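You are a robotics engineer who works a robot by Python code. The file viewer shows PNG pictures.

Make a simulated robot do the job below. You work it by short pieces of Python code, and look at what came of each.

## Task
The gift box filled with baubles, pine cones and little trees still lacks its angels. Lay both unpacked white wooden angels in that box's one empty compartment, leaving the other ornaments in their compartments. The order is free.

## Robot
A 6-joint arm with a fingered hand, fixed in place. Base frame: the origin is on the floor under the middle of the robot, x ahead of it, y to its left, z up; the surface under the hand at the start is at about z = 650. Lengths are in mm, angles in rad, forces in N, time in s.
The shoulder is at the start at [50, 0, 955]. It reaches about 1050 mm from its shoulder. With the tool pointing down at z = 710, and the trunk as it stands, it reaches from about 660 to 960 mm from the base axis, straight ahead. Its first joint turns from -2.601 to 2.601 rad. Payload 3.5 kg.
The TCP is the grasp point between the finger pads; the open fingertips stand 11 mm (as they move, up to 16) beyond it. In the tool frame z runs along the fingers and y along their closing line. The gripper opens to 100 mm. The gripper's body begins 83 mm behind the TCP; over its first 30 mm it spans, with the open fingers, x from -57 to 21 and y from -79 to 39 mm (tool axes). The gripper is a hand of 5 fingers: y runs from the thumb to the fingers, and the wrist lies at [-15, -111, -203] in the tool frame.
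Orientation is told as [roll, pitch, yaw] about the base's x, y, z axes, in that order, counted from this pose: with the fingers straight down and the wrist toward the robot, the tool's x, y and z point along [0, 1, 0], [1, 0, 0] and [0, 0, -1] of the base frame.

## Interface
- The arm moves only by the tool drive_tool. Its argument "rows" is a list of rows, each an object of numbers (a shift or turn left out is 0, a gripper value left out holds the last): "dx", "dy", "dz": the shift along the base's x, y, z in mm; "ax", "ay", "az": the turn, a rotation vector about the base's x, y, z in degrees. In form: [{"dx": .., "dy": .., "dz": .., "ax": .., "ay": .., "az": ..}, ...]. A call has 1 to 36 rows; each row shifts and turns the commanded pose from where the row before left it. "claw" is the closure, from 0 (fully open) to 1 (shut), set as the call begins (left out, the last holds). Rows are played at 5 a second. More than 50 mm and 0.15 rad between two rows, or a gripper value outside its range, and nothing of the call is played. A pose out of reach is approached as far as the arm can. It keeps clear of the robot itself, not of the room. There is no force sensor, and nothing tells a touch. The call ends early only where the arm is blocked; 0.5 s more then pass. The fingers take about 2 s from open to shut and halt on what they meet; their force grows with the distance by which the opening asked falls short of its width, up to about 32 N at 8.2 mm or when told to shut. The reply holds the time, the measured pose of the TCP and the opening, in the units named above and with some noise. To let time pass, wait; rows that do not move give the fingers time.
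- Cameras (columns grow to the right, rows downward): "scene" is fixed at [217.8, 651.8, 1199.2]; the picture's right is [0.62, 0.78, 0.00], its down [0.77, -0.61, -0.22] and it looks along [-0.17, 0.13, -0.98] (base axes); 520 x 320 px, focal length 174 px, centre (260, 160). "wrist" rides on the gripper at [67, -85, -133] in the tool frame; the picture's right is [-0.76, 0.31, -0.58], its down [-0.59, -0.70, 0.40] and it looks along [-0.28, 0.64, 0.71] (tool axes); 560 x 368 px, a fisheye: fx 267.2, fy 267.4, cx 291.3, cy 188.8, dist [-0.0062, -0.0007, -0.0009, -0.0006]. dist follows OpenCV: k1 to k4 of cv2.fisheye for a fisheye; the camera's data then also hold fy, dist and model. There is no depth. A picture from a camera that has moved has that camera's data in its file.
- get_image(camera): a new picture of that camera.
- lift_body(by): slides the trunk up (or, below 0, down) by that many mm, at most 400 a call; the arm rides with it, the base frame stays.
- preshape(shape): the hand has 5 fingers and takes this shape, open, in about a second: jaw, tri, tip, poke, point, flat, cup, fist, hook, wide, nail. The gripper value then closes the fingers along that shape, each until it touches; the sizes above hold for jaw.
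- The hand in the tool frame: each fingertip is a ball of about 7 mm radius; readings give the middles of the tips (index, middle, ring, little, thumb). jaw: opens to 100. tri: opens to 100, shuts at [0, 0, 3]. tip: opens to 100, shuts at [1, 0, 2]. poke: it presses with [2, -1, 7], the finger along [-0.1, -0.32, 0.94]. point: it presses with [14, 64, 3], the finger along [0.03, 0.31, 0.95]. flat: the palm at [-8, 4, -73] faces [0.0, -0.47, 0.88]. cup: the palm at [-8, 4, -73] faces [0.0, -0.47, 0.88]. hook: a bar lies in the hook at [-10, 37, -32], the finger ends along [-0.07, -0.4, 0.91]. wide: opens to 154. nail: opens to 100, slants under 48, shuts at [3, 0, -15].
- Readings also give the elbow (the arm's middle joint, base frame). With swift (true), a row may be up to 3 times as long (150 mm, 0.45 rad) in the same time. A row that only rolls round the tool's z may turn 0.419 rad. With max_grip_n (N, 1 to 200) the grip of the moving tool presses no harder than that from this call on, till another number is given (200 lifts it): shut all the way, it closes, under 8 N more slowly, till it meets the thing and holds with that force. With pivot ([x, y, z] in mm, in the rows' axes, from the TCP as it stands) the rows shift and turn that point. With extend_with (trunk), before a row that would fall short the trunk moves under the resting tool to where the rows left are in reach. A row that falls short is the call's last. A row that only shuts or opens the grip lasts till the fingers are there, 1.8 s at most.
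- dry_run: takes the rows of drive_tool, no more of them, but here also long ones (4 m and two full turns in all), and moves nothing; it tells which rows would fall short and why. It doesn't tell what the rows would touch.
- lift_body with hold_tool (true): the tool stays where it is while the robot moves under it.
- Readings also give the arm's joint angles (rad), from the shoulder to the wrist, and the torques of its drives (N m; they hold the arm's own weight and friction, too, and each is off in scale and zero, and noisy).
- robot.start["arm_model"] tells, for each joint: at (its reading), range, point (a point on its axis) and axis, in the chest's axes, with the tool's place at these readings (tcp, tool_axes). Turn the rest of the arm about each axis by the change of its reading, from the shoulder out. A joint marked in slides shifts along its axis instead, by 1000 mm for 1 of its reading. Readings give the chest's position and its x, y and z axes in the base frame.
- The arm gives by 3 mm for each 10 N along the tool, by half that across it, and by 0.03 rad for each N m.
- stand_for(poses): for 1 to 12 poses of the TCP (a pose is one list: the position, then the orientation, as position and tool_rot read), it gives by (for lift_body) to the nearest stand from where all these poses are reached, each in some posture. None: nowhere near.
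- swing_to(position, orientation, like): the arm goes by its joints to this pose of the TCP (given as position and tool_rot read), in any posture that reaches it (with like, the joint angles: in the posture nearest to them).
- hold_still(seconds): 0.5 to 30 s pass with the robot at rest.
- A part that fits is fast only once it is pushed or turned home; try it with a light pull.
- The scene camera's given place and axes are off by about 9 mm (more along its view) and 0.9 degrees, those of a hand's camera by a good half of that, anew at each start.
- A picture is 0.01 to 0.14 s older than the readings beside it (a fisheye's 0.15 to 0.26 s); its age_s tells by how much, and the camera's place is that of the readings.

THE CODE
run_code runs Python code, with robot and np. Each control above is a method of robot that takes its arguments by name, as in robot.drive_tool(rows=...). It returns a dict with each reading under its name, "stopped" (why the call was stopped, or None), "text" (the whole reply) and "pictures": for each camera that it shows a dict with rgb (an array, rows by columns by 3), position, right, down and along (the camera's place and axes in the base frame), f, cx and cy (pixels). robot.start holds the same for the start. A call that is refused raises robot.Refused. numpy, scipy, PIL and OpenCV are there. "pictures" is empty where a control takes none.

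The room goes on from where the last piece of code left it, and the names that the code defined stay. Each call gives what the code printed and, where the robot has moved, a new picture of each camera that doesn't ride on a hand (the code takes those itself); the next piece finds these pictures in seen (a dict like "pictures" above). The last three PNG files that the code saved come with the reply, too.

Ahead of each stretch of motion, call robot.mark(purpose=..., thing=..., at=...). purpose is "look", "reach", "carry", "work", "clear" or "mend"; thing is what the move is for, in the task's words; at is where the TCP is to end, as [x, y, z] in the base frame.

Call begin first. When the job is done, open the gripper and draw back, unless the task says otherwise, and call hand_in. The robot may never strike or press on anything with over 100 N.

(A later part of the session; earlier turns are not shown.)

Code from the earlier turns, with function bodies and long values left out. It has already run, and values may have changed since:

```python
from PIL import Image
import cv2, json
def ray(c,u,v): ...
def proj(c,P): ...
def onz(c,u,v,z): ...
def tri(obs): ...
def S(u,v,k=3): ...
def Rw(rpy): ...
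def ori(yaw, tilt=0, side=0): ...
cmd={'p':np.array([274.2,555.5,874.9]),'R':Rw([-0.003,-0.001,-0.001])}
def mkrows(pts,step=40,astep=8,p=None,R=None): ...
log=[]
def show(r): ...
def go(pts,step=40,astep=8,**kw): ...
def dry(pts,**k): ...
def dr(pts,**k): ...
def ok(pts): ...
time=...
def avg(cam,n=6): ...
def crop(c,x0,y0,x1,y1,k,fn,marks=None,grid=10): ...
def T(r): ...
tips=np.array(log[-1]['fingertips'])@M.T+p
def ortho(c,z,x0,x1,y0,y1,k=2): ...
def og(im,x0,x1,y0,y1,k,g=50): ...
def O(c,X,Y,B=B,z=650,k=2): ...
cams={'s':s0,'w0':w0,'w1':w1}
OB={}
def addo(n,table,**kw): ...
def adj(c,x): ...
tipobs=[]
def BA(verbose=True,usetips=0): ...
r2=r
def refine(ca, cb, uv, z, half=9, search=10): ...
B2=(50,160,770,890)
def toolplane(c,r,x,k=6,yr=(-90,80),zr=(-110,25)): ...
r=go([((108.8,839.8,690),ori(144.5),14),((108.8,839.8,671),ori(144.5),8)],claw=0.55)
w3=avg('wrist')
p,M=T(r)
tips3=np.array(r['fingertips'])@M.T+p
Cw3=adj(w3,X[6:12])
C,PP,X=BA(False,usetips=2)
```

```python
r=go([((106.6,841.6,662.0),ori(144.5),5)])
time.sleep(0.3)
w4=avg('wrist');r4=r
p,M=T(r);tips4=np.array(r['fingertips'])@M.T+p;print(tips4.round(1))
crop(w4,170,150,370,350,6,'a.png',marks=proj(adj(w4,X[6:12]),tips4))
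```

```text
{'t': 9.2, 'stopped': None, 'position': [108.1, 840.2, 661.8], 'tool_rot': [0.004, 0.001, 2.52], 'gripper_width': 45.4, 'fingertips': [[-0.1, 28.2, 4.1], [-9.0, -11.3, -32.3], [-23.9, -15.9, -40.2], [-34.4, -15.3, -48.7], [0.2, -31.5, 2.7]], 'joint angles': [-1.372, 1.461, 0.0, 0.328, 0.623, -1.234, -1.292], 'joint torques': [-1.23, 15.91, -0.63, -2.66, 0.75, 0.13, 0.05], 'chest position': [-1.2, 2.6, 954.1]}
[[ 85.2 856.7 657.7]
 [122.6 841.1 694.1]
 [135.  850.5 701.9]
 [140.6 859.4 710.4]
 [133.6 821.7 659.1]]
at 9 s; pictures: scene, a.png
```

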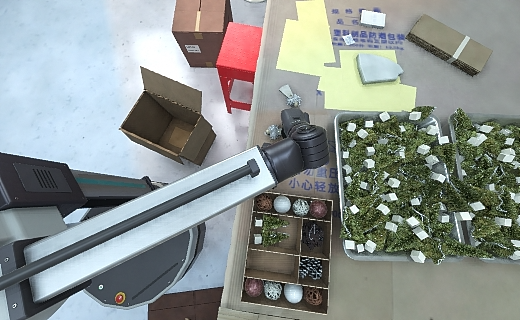

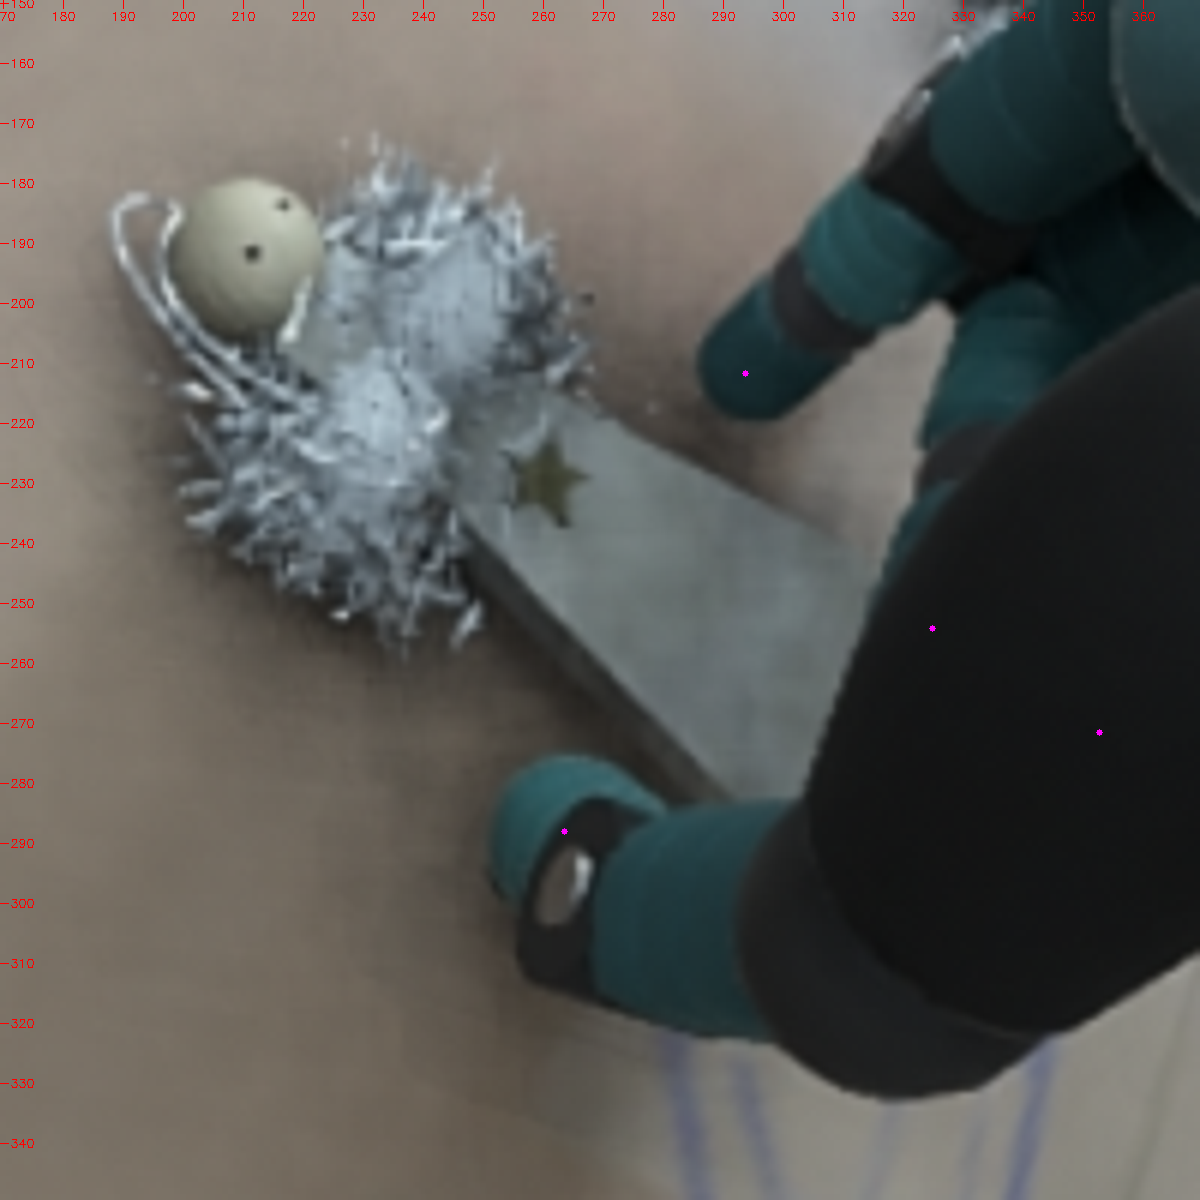

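```python
r=go([((106.6,841.9,659.0),ori(144.5),5)])
time.sleep(0.3)
w5=avg('wrist');r5=r
p,M=T(r);tips5=np.array(r['fingertips'])@M.T+p;print(tips5.round(1))
crop(w5,170,150,370,350,6,'a.png',marks=proj(adj(w5,X[6:12]),tips5))
```

```text
{'t': 9.9, 'stopped': None, 'position': [107.6, 840.7, 661.3], 'tool_rot': [0.004, 0.004, 2.519], 'gripper_width': 46.4, 'fingertips': [[-0.1, 28.2, 4.1], [-9.0, -11.3, -32.3], [-23.9, -15.9, -40.2], [-34.4, -15.3, -48.7], [0.2, -31.5, 2.7]], 'joint angles': [-1.374, 1.461, 0.0, 0.328, 0.62, -1.234, -1.286], 'joint torques': [-2.12, 12.92, -0.78, -0.55, 0.38, 0.18, -0.06], 'chest position': [-1.5, 2.0, 955.2]}
[[ 84.8 857.2 657.1]
 [122.  841.6 693.6]
 [134.4 851.1 701.5]
 [140.  860.  709.9]
 [133.1 822.2 658.7]]
at 10 s; pictures: scene, a.png
```

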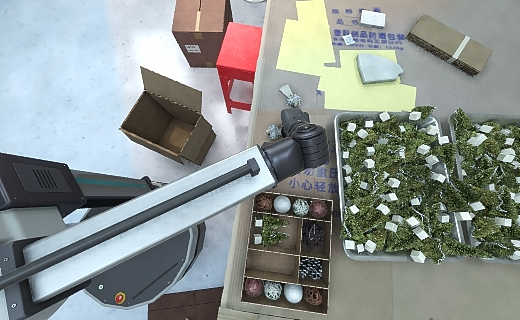

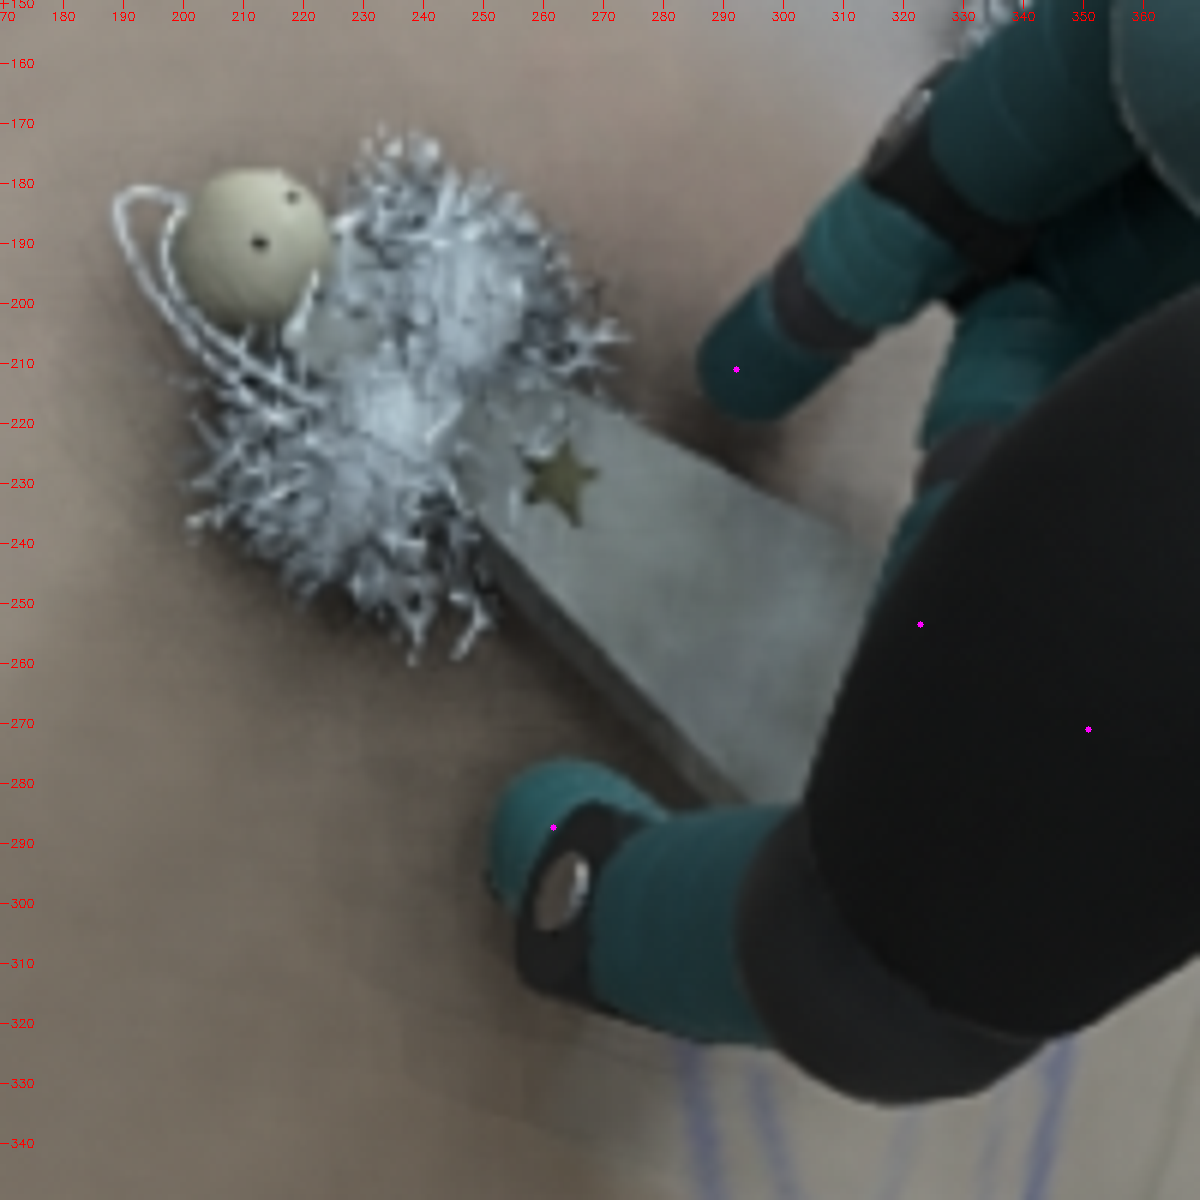

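```python
r=robot.drive_tool(rows=[{'dz':0.5}],claw=1.0,max_grip_n=8);cmd['p'][2]+=0.5;show(r);print(r['text'][:300])
time.sleep(0.3)
w6=avg('wrist');r6=r
p,M=T(r);tips6=np.array(r['fingertips'])@M.T+p;print(tips6.round(1))
crop(w6,170,150,370,350,6,'a.png',marks=proj(adj(w6,X[6:12]),tips6))
```

```text
{'t': 13.6, 'stopped': None, 'position': [106.6, 842.1, 662.2], 'tool_rot': [0.004, 0.004, 2.52], 'gripper_width': 34.3, 'fingertips': [[1.5, 14.0, 3.6], [-9.0, -11.3, -32.3], [-23.9, -15.9, -40.2], [-34.4, -15.3, -48.7], [0.1, -32.1, 3.5]], 'joint angles': [-1.374, 1.461, 0.0, 0.33, 0.618, -1.234, -1.286], 'joint torques': [-1.74, 12.6, -0.66, -1.86, 0.46, 0.14, -0.05], 'chest position': [-1.5, 2.1, 955.1]}
t: 13.6
position: [106.6, 842.1, 662.2]
tool_rot: [0.004, 0.004, 2.52]
gripper_width: 34.3
shape: tip
fingertips: [[1.5, 14.0, 3.6], [-9.0, -11.3, -32.3], [-23.9, -15.9, -40.2], [-34.4, -15.3, -48.7], [0.1, -32.1, 3.5]]
joint angles: [-1.374, 1.461, 0.0, 0.33, 0.618, -1.234, -1.286]
joint torques: [
[[ 94.3 849.  658.6]
 [121.  843.  694.5]
 [133.4 852.5 702.4]
 [139.  861.4 710.8]
 [132.6 823.3 658.8]]
at 14 s; pictures: scene, a.png
```

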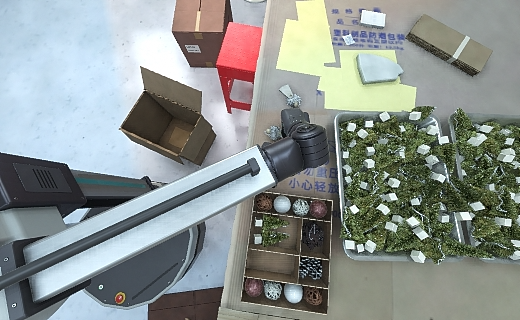

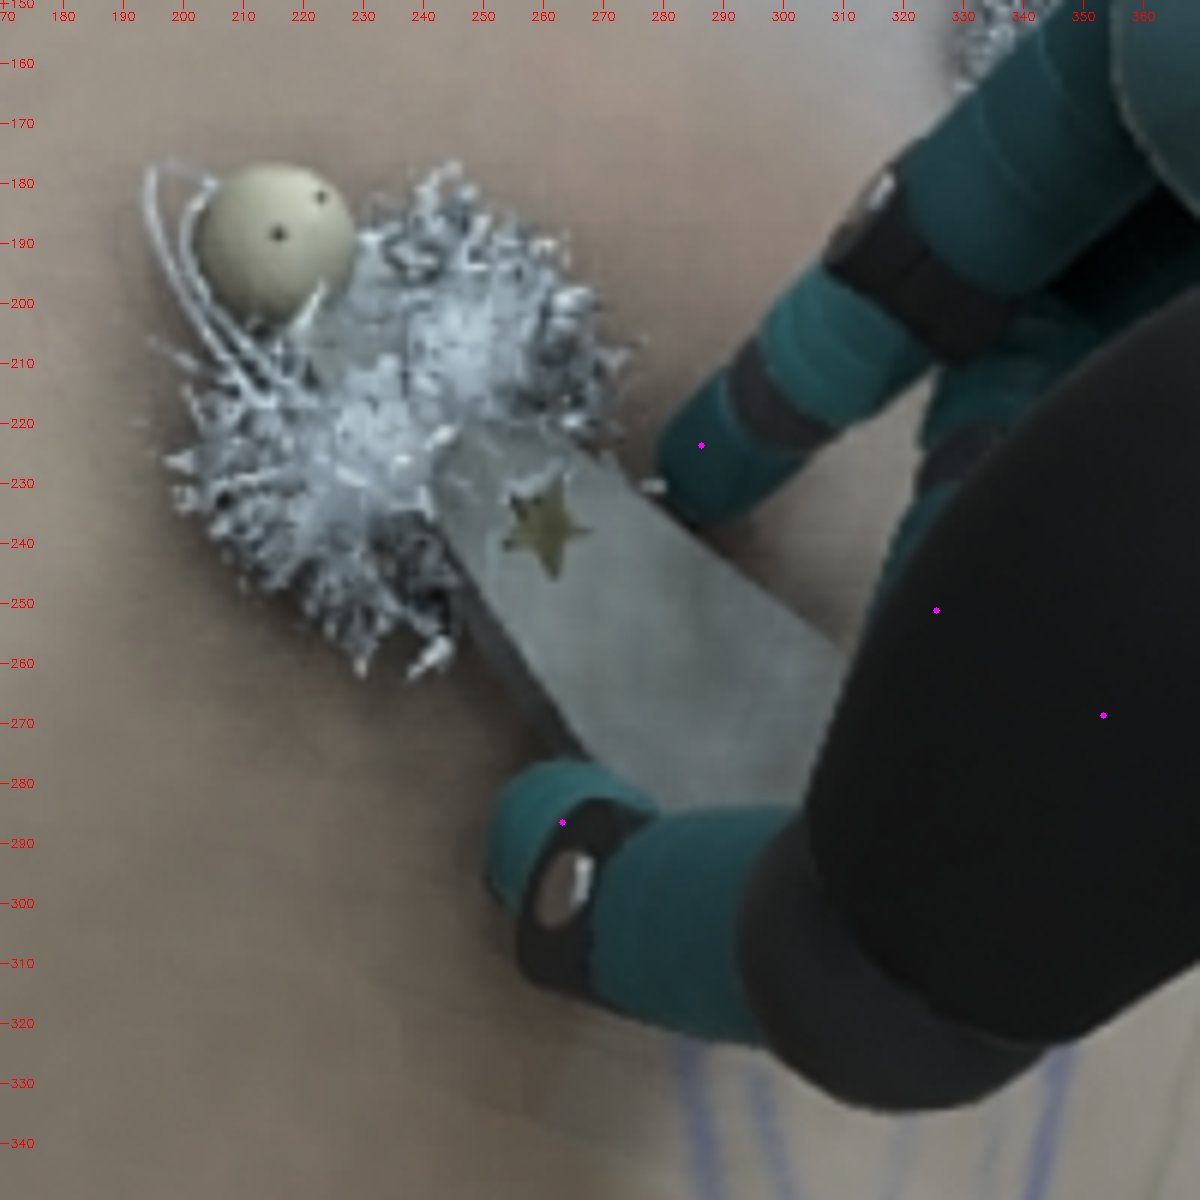

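```python
r=robot.drive_tool(rows=[{'dz':2.5},{},{},{},{}],claw=1.0);cmd['p'][2]+=2.5;show(r)
time.sleep(0.3)
w6=avg('wrist');r6=r
p,M=T(r);tips6=np.array(r['fingertips'])@M.T+p;print(tips6.round(1))
crop(w6,170,150,370,350,6,'a.png',marks=proj(adj(w6,X[6:12]),tips6))
```

```text
{'t': 15.6, 'stopped': None, 'position': [106.9, 840.4, 661.9], 'tool_rot': [0.002, 0.002, 2.519], 'gripper_width': 31.7, 'fingertips': [[-0.3, 16.8, 4.3], [-9.0, -11.3, -32.3], [-23.9, -15.9, -40.2], [-34.4, -15.3, -48.7], [0.5, -32.2, 2.5]], 'joint angles': [-1.372, 1.461, 0.0, 0.328, 0.623, -1.232, -1.29], 'joint torques': [-1.28, 15.68, -0.58, -2.54, 0.7, 0.11, 0.01], 'chest position': [-1.4, 2.5, 955.1]}
[[ 93.4 850.4 657.6]
 [121.3 841.2 694.2]
 [133.7 850.7 702.1]
 [139.4 859.6 710.6]
 [132.8 821.2 659.5]]
at 16 s; pictures: scene, a.png
```

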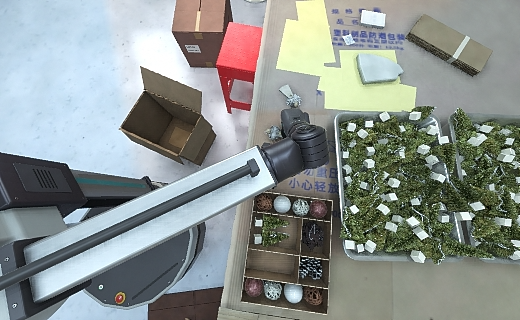

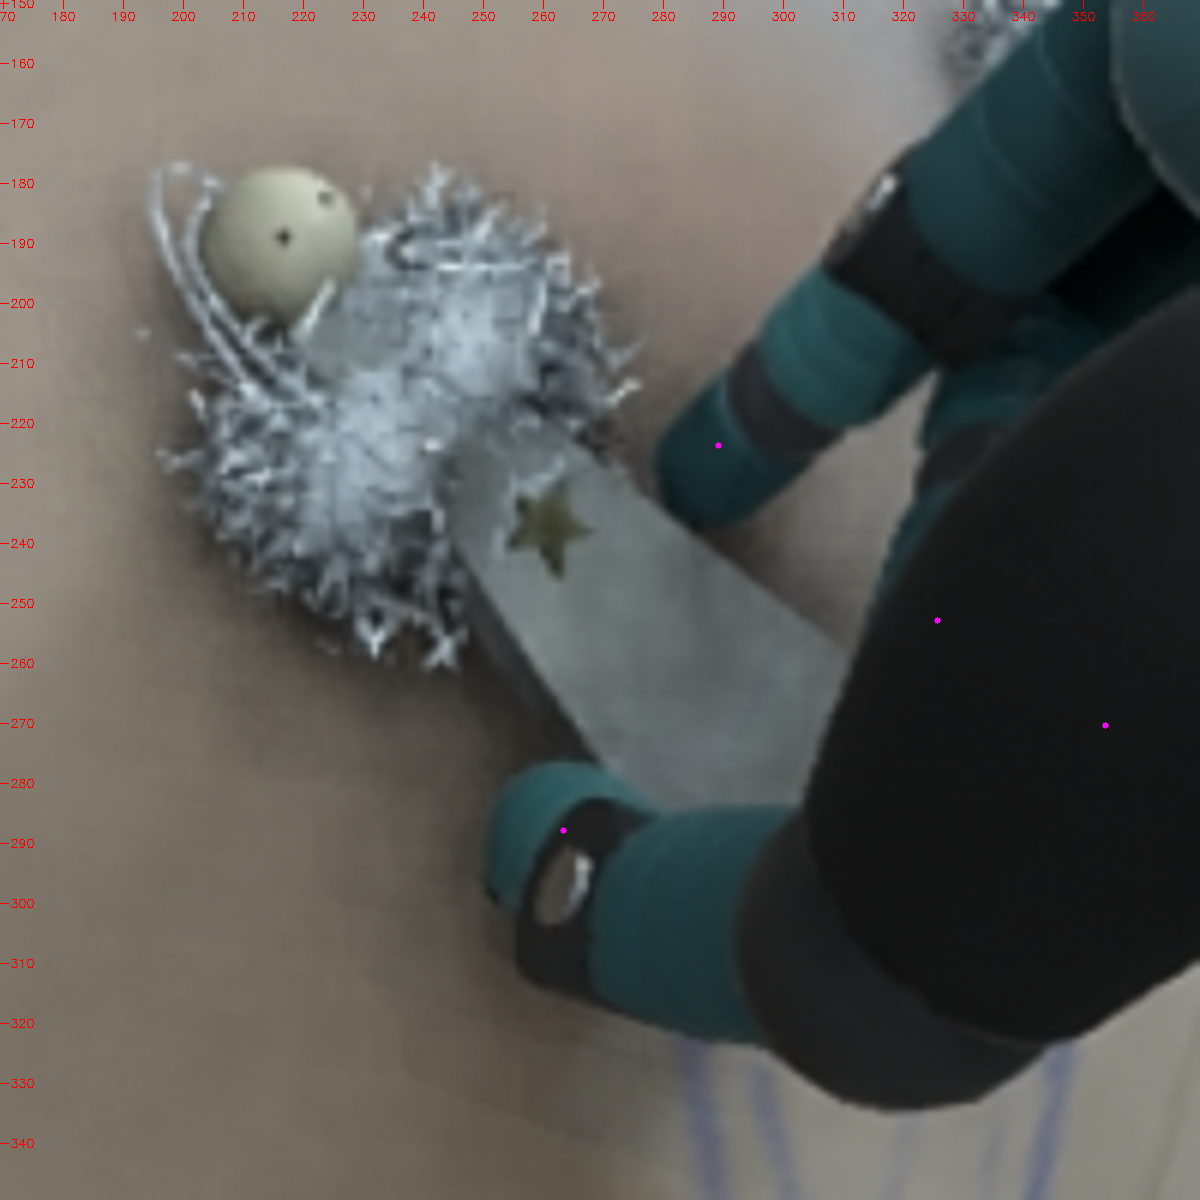

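```python
robot.mark(purpose='carry',thing='nearer white wooden angel',at=[375,580,715])
r=go([((106.6,841.9,678),ori(144.5),8),((108,838,700),ori(144.5),12)])
time.sleep(0.3)
w7=avg('wrist');r7=r
p,M=T(r);tips7=np.array(r['fingertips'])@M.T+p;print(tips7.round(1))
crop(w7,170,150,370,350,6,'a.png',marks=proj(adj(w7,X[6:12]),tips7))
```

```text
{'t': 17.8, 'stopped': None, 'position': [109.1, 837.9, 699.9], 'tool_rot': [0.0, 0.0, 2.519], 'gripper_width': 34.2, 'fingertips': [[0.7, 15.6, 3.2], [-9.0, -11.3, -32.3], [-23.9, -15.9, -40.2], [-34.4, -15.3, -48.7], [0.4, -31.7, 2.6]], 'joint angles': [-1.368, 1.508, 0.0, 0.321, 0.616, -1.272, -1.265], 'joint torques': [-1.17, 15.46, -0.69, -1.09, 0.81, 0.12, 0.02], 'chest position': [-1.4, 2.5, 955.1]}
[[ 96.  846.4 696.7]
 [123.5 838.6 732.2]
 [136.  848.  740.1]
 [141.6 856.9 748.6]
 [134.6 819.1 697.3]]
at 22 s; pictures: scene, a.png
```

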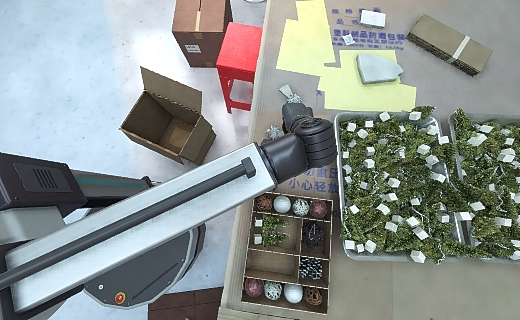

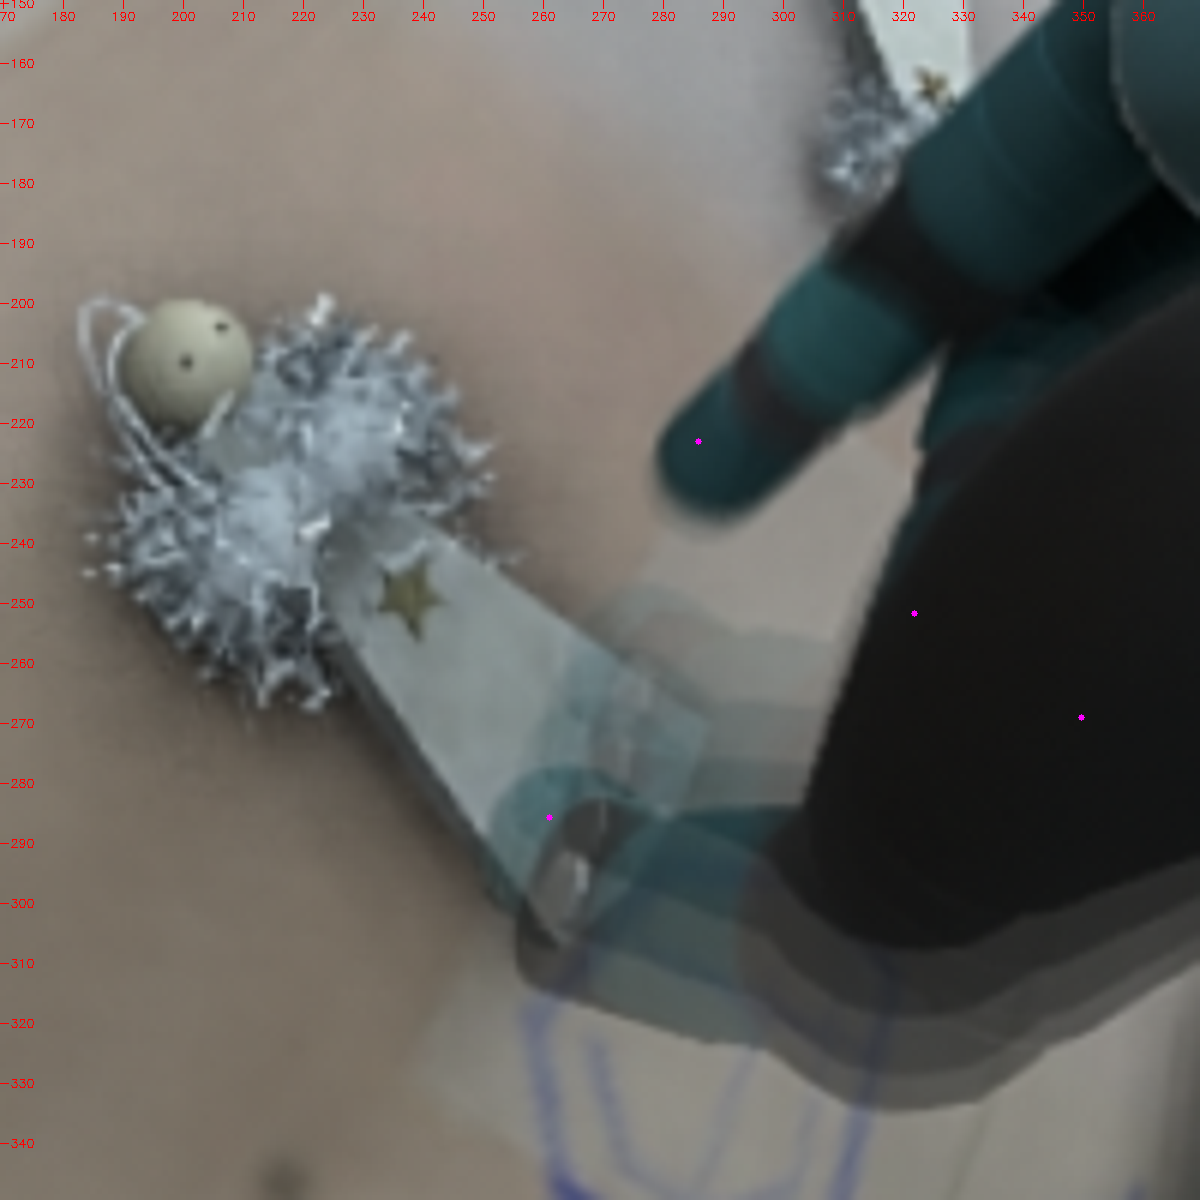

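```python
w8=avg('wrist',4)
cams['w4']=w4;cams['w5']=w5
OB['a1star'][1].update(w4=(260.5,230),w5=(262.7,229.7));OB['a1head'][1].update(w4=(210.5,192),w5=(211.5,190.3));OB['a1eye1'][1].update(w4=(216.7,183.7),w5=(218.2,182.2));OB['a1eye2'][1].update(w4=(211.5,191.7),w5=(212.7,190))
C,PP,X=BA(False,usetips=2)
print(PP['a1star'],PP['a1head'])
def A(c): return adj(c,X[6:12])
ims=[]
for c,t in((w6,tips6),(w8,tips6)):
    im=og(ortho(A(c),657,*B2,k=7),*B2,7,10)
    for q in t[[0,4]]: cv2.circle(im,(int((q[0]-B2[0])*7),int((B2[3]-q[1])*7)),49,(255,0,255),1)
    ims.append(im)
Image.fromarray(np.hstack(ims)).save('a.png')
crop(w8,170,150,370,350,6,'b.png')
```

```text
cost 26.280941253415854 scene [ 1.1  6.2 -2.9] [-0.77  0.07 -0.44] wrist [ 3.  -0.7  5.6] [ 0.27  0.4  -0.11] zt 651.2 +- 3.5
[ 98.9891575  826.82841261 659.93364014] [ 76.11906752 796.21983581 660.83215298]
at 22 s; pictures: a.png, b.png
```

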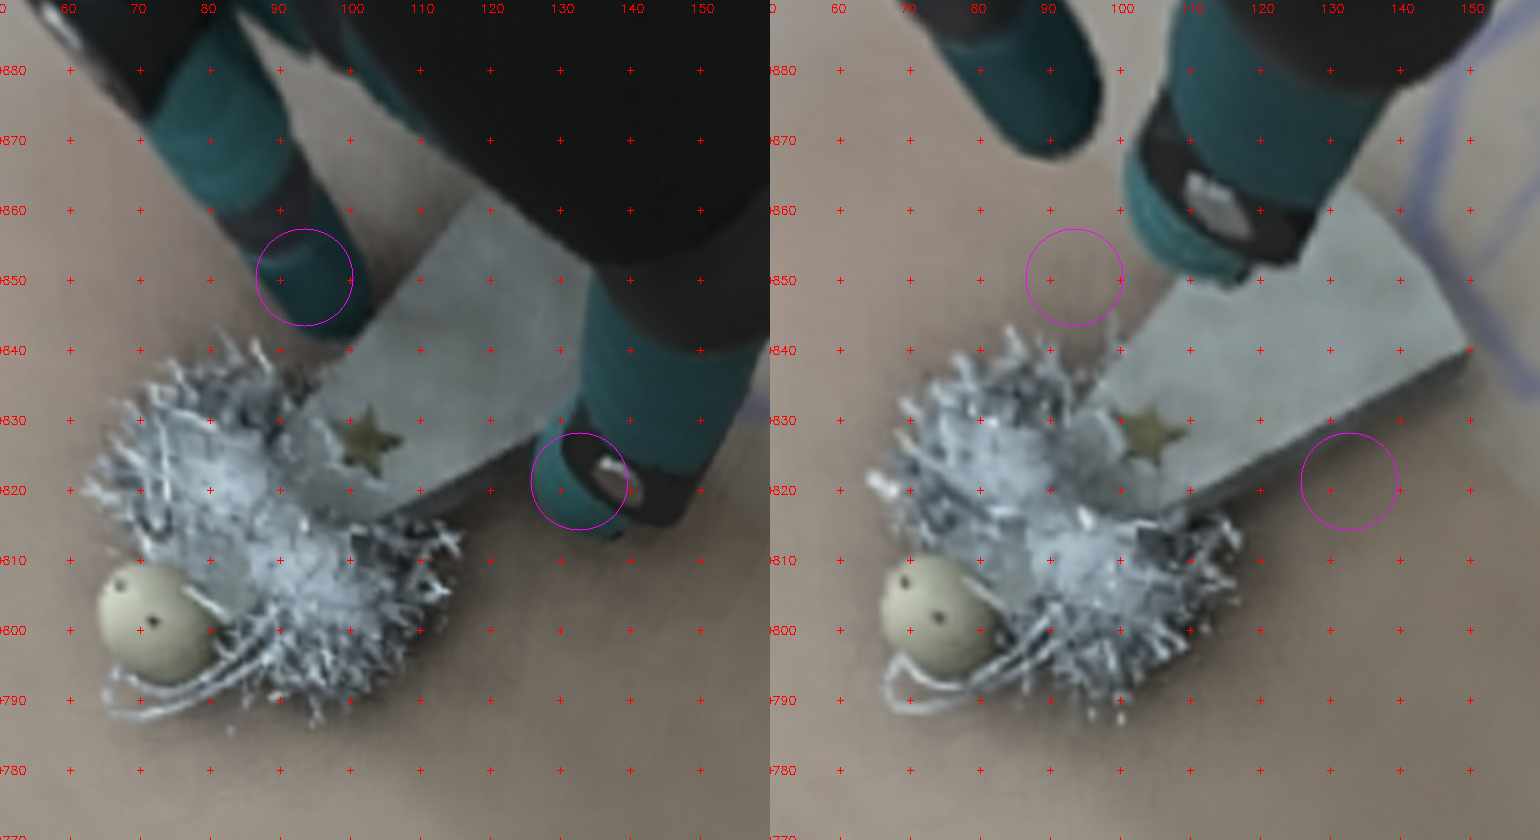

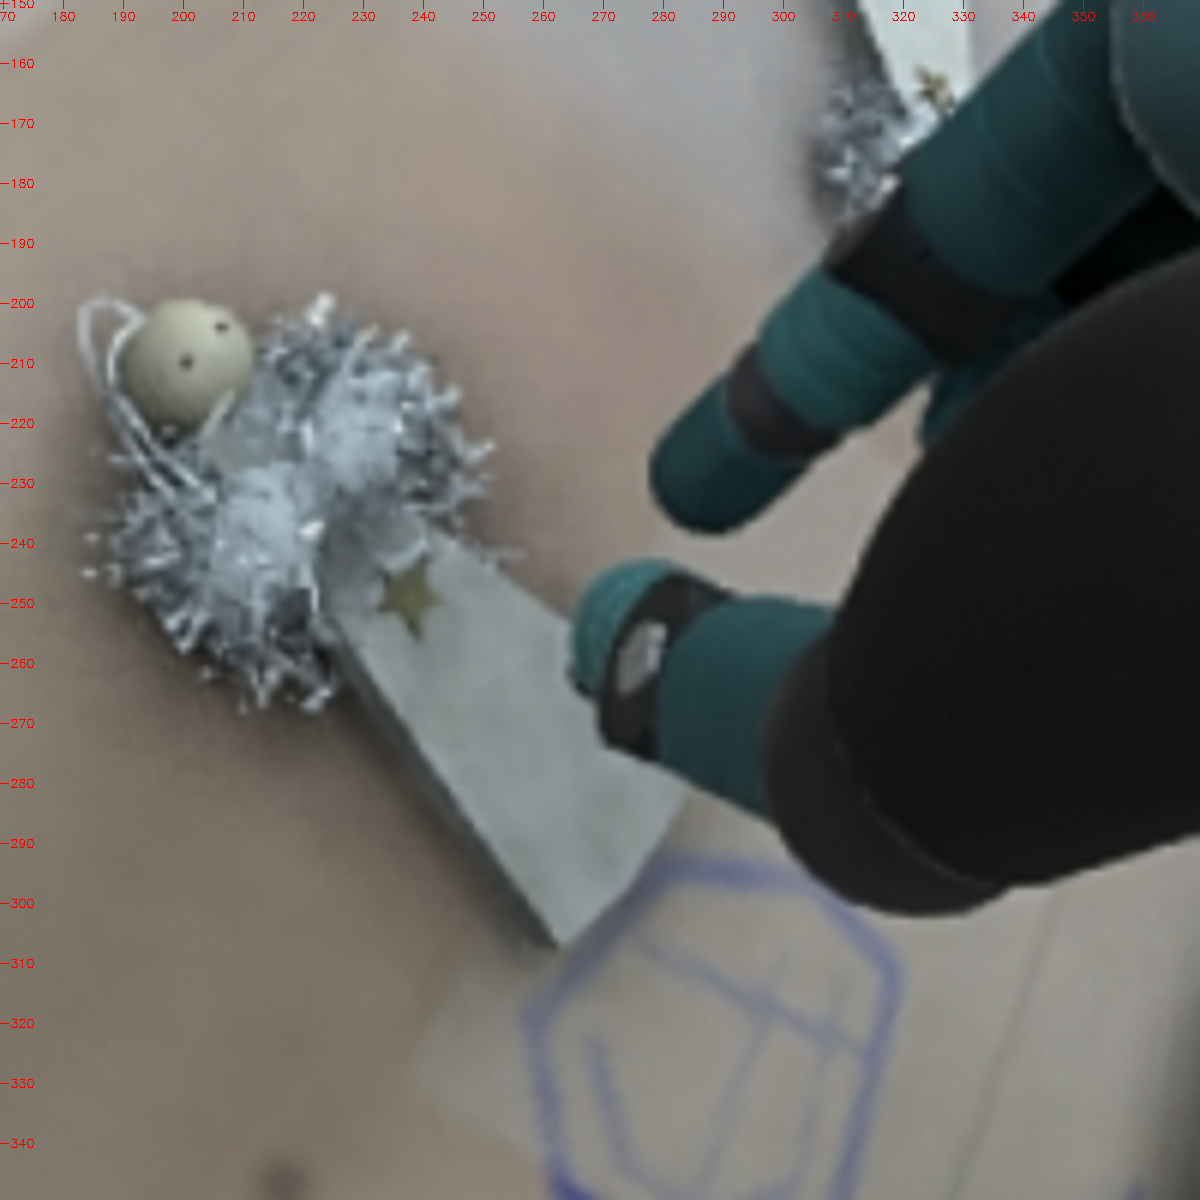

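```python
robot.mark(purpose='mend',thing='nearer white wooden angel',at=[112,835,663])
r=go([((110.6,836.2,680),ori(131.5),5),((110.6,836.2,668),ori(131.5),6),((110.6,836.2,663.2),ori(131.5),3)],claw=0.57,max_grip_n=12)
time.sleep(0.3)
w9=avg('wrist',3);r9=r
p,M=T(r);tips9=np.array(r['fingertips'])@M.T+p;print(tips9.round(1))
im=og(ortho(A(w9),657.5,*B2,k=7),*B2,7,10)
for q in tips9[[0,4]]: cv2.circle(im,(int((q[0]-B2[0])*7),int((B2[3]-q[1])*7)),49,(255,0,255),1)
Image.fromarray(im).save('a.png')
```

```text
{'t': 24.5, 'stopped': None, 'position': [112.0, 834.9, 664.7], 'tool_rot': [0.006, 0.003, 2.298], 'gripper_width': 42.0, 'fingertips': [[0.4, 29.4, 3.4], [-8.9, -12.2, -32.6], [-23.5, -17.6, -40.9], [-33.4, -16.3, -49.3], [-0.3, -29.6, 3.3]], 'joint angles': [-1.379, 1.459, 0.0, 0.3, 0.567, -1.107, -1.087], 'joint torques': [-1.13, 15.76, -0.51, -3.17, 0.74, 0.3, 0.0], 'chest position': [-1.4, 2.5, 955.1]}
[[ 92.1 856.6 661.2]
 [126.8 831.9 697.3]
 [141.4 837.6 705.5]
 [147.9 845.2 713.8]
 [131.9 813.  661.5]]
at 25 s; pictures: scene, a.png
```

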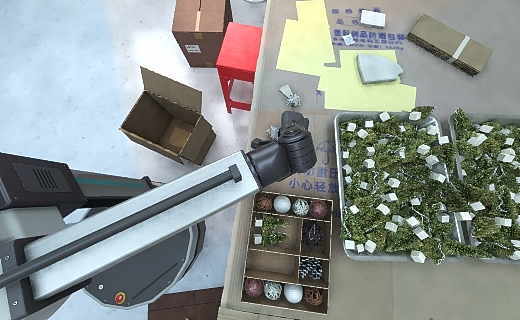

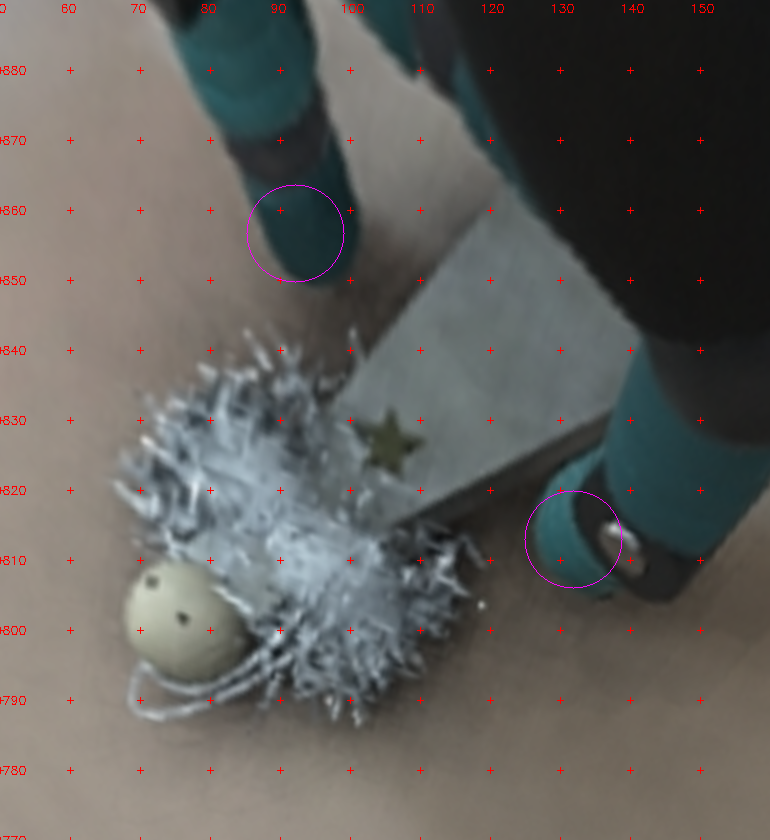

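```python
r=go([((111.2,835.7,661.4),ori(131.5),3)])
if r['joint torques'][1]>14.9 and r['position'][2]<663.8:
    r=robot.drive_tool(rows=[{}],claw=1.0,max_grip_n=12);show(r)
time.sleep(0.3)
w10=robot.get_image(camera='wrist')['pictures']['wrist'];r10=r
p,M=T(r);tips10=np.array(r['fingertips'])@M.T+p;print(tips10.round(1))
crop(w10,170,150,370,350,6,'a.png',marks=proj(A(w10),tips10))
```

```text
{'t': 25.1, 'stopped': None, 'position': [113.2, 835.7, 661.7], 'tool_rot': [0.004, 0.003, 2.298], 'gripper_width': 42.1, 'fingertips': [[0.4, 29.4, 3.4], [-8.9, -12.2, -32.6], [-23.5, -17.6, -40.9], [-33.4, -16.3, -49.3], [-0.3, -29.6, 3.3]], 'joint angles': [-1.377, 1.457, 0.0, 0.3, 0.569, -1.105, -1.089], 'joint torques': [-1.1, 15.13, -0.44, -2.39, 0.59, 0.18, 0.05], 'chest position': [-1.4, 2.4, 955.1]}
{'t': 26.4, 'stopped': None, 'position': [113.2, 835.7, 661.6], 'tool_rot': [0.006, 0.005, 2.298], 'gripper_width': 29.4, 'fingertips': [[1.1, 16.1, 2.4], [-9.4, -12.0, -33.6], [-23.9, -16.9, -42.5], [-33.0, -16.2, -50.0], [0.6, -21.7, 1.5]], 'joint angles': [-1.377, 1.457, 0.0, 0.3, 0.567, -1.107, -1.089], 'joint torques': [-1.47, 15.05, -0.79, -2.42, 0.77, 0.34, -0.02], 'chest position': [-1.4, 2.4, 955.1]}
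[[101.7 847.  659.1]
 [128.2 833.2 695.2]
 [142.3 839.3 704. ]
 [148.7 845.9 711.5]
 [127.2 819.1 660.2]]
at 26 s; pictures: scene, a.png
```

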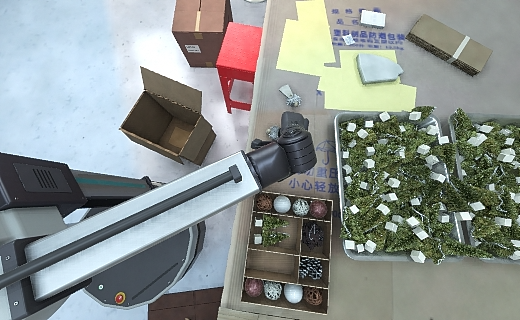

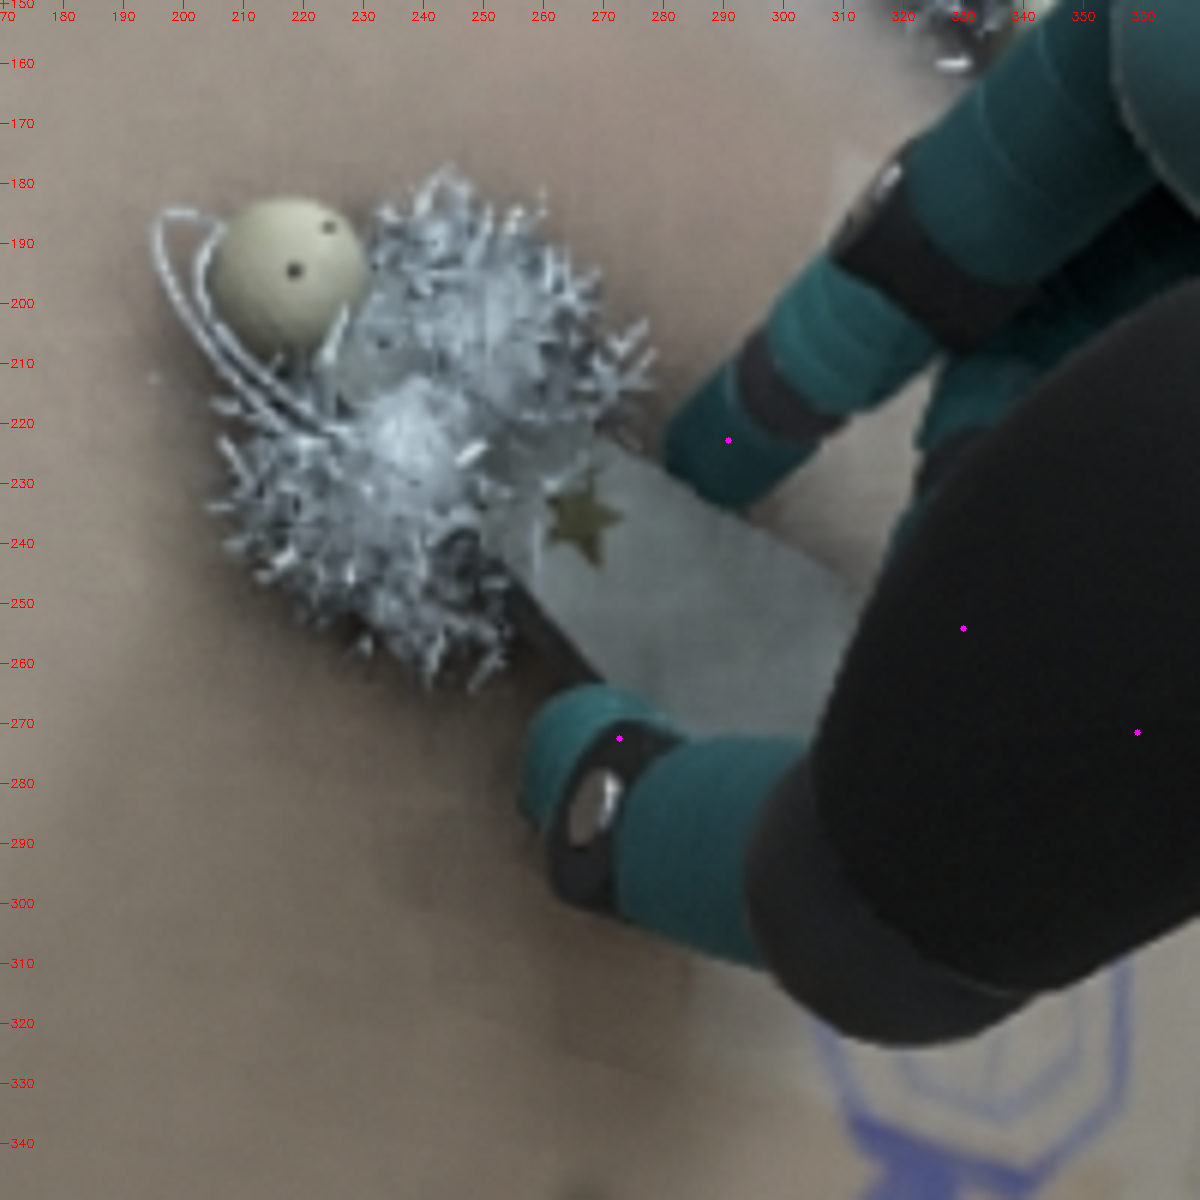

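```python
robot.mark(purpose='carry',thing='nearer white wooden angel',at=[375,580,715])
r=go([((111.2,835.7,677),ori(131.5),8),((113,832,700),ori(131.5),12)])
w11=robot.get_image(camera='wrist')['pictures']['wrist'];r11=r
p,M=T(r);tips11=np.array(r['fingertips'])@M.T+p;print(tips11.round(1))
crop(w11,170,150,370,350,6,'a.png',marks=proj(A(w11),tips11))
```

```text
{'t': 27.7, 'stopped': None, 'position': [114.4, 830.4, 700.9], 'tool_rot': [0.004, 0.003, 2.298], 'gripper_width': 22.0, 'fingertips': [[1.2, 9.9, 0.7], [-8.5, -16.2, -46.9], [-23.0, -20.1, -53.1], [-31.6, -17.3, -60.9], [-0.4, -16.9, 2.3]], 'joint angles': [-1.374, 1.506, 0.0, 0.293, 0.557, -1.147, -1.063], 'joint torques': [-1.13, 15.59, -0.76, -1.0, 0.68, 0.19, 0.03], 'chest position': [-1.4, 2.5, 955.1]}
[[106.9 837.  700.2]
 [131.6 824.2 747.8]
 [145.  830.9 754. ]
 [149.6 838.8 761.7]
 [125.9 818.  698.6]]
at 28 s; pictures: scene, a.png
```

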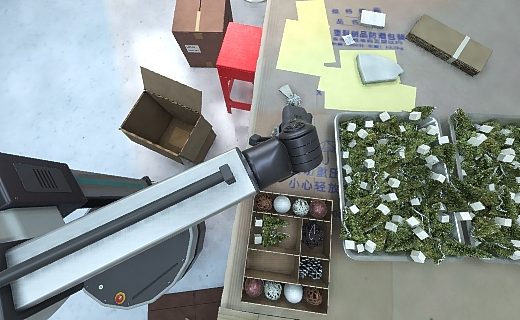

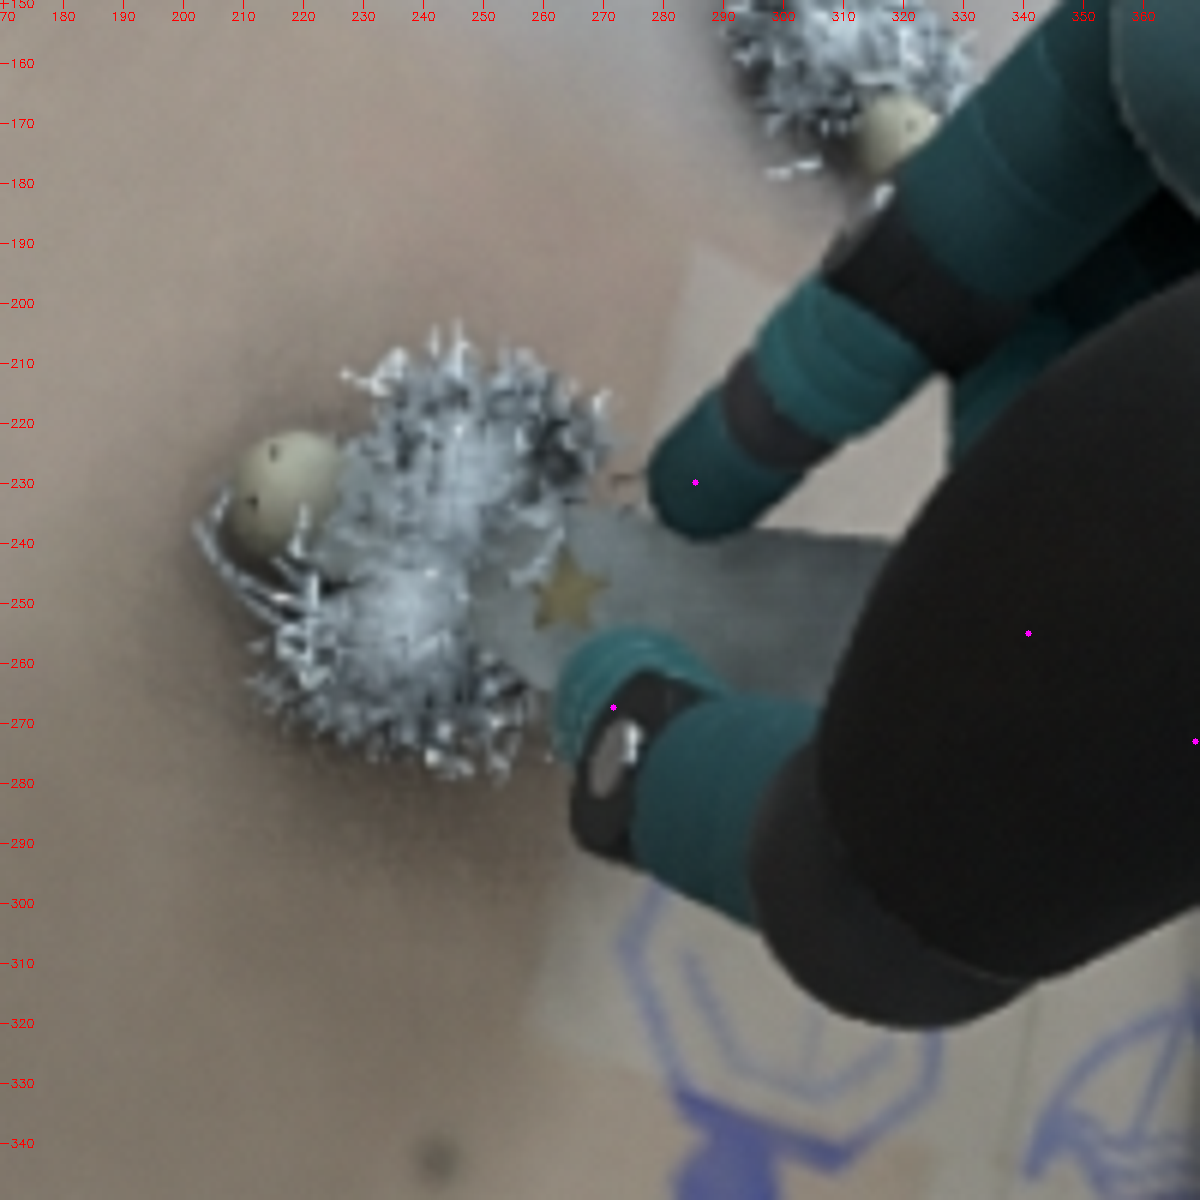

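```python
w12=robot.get_image(camera='wrist')['pictures']['wrist']
crop(w12,150,150,370,368,5,'a.png')
Image.fromarray(og(ortho(A(w12),657.5,*B2,k=7),*B2,7,10)).save('b.png')
```

```text
at 28 s; pictures: a.png, b.png
```

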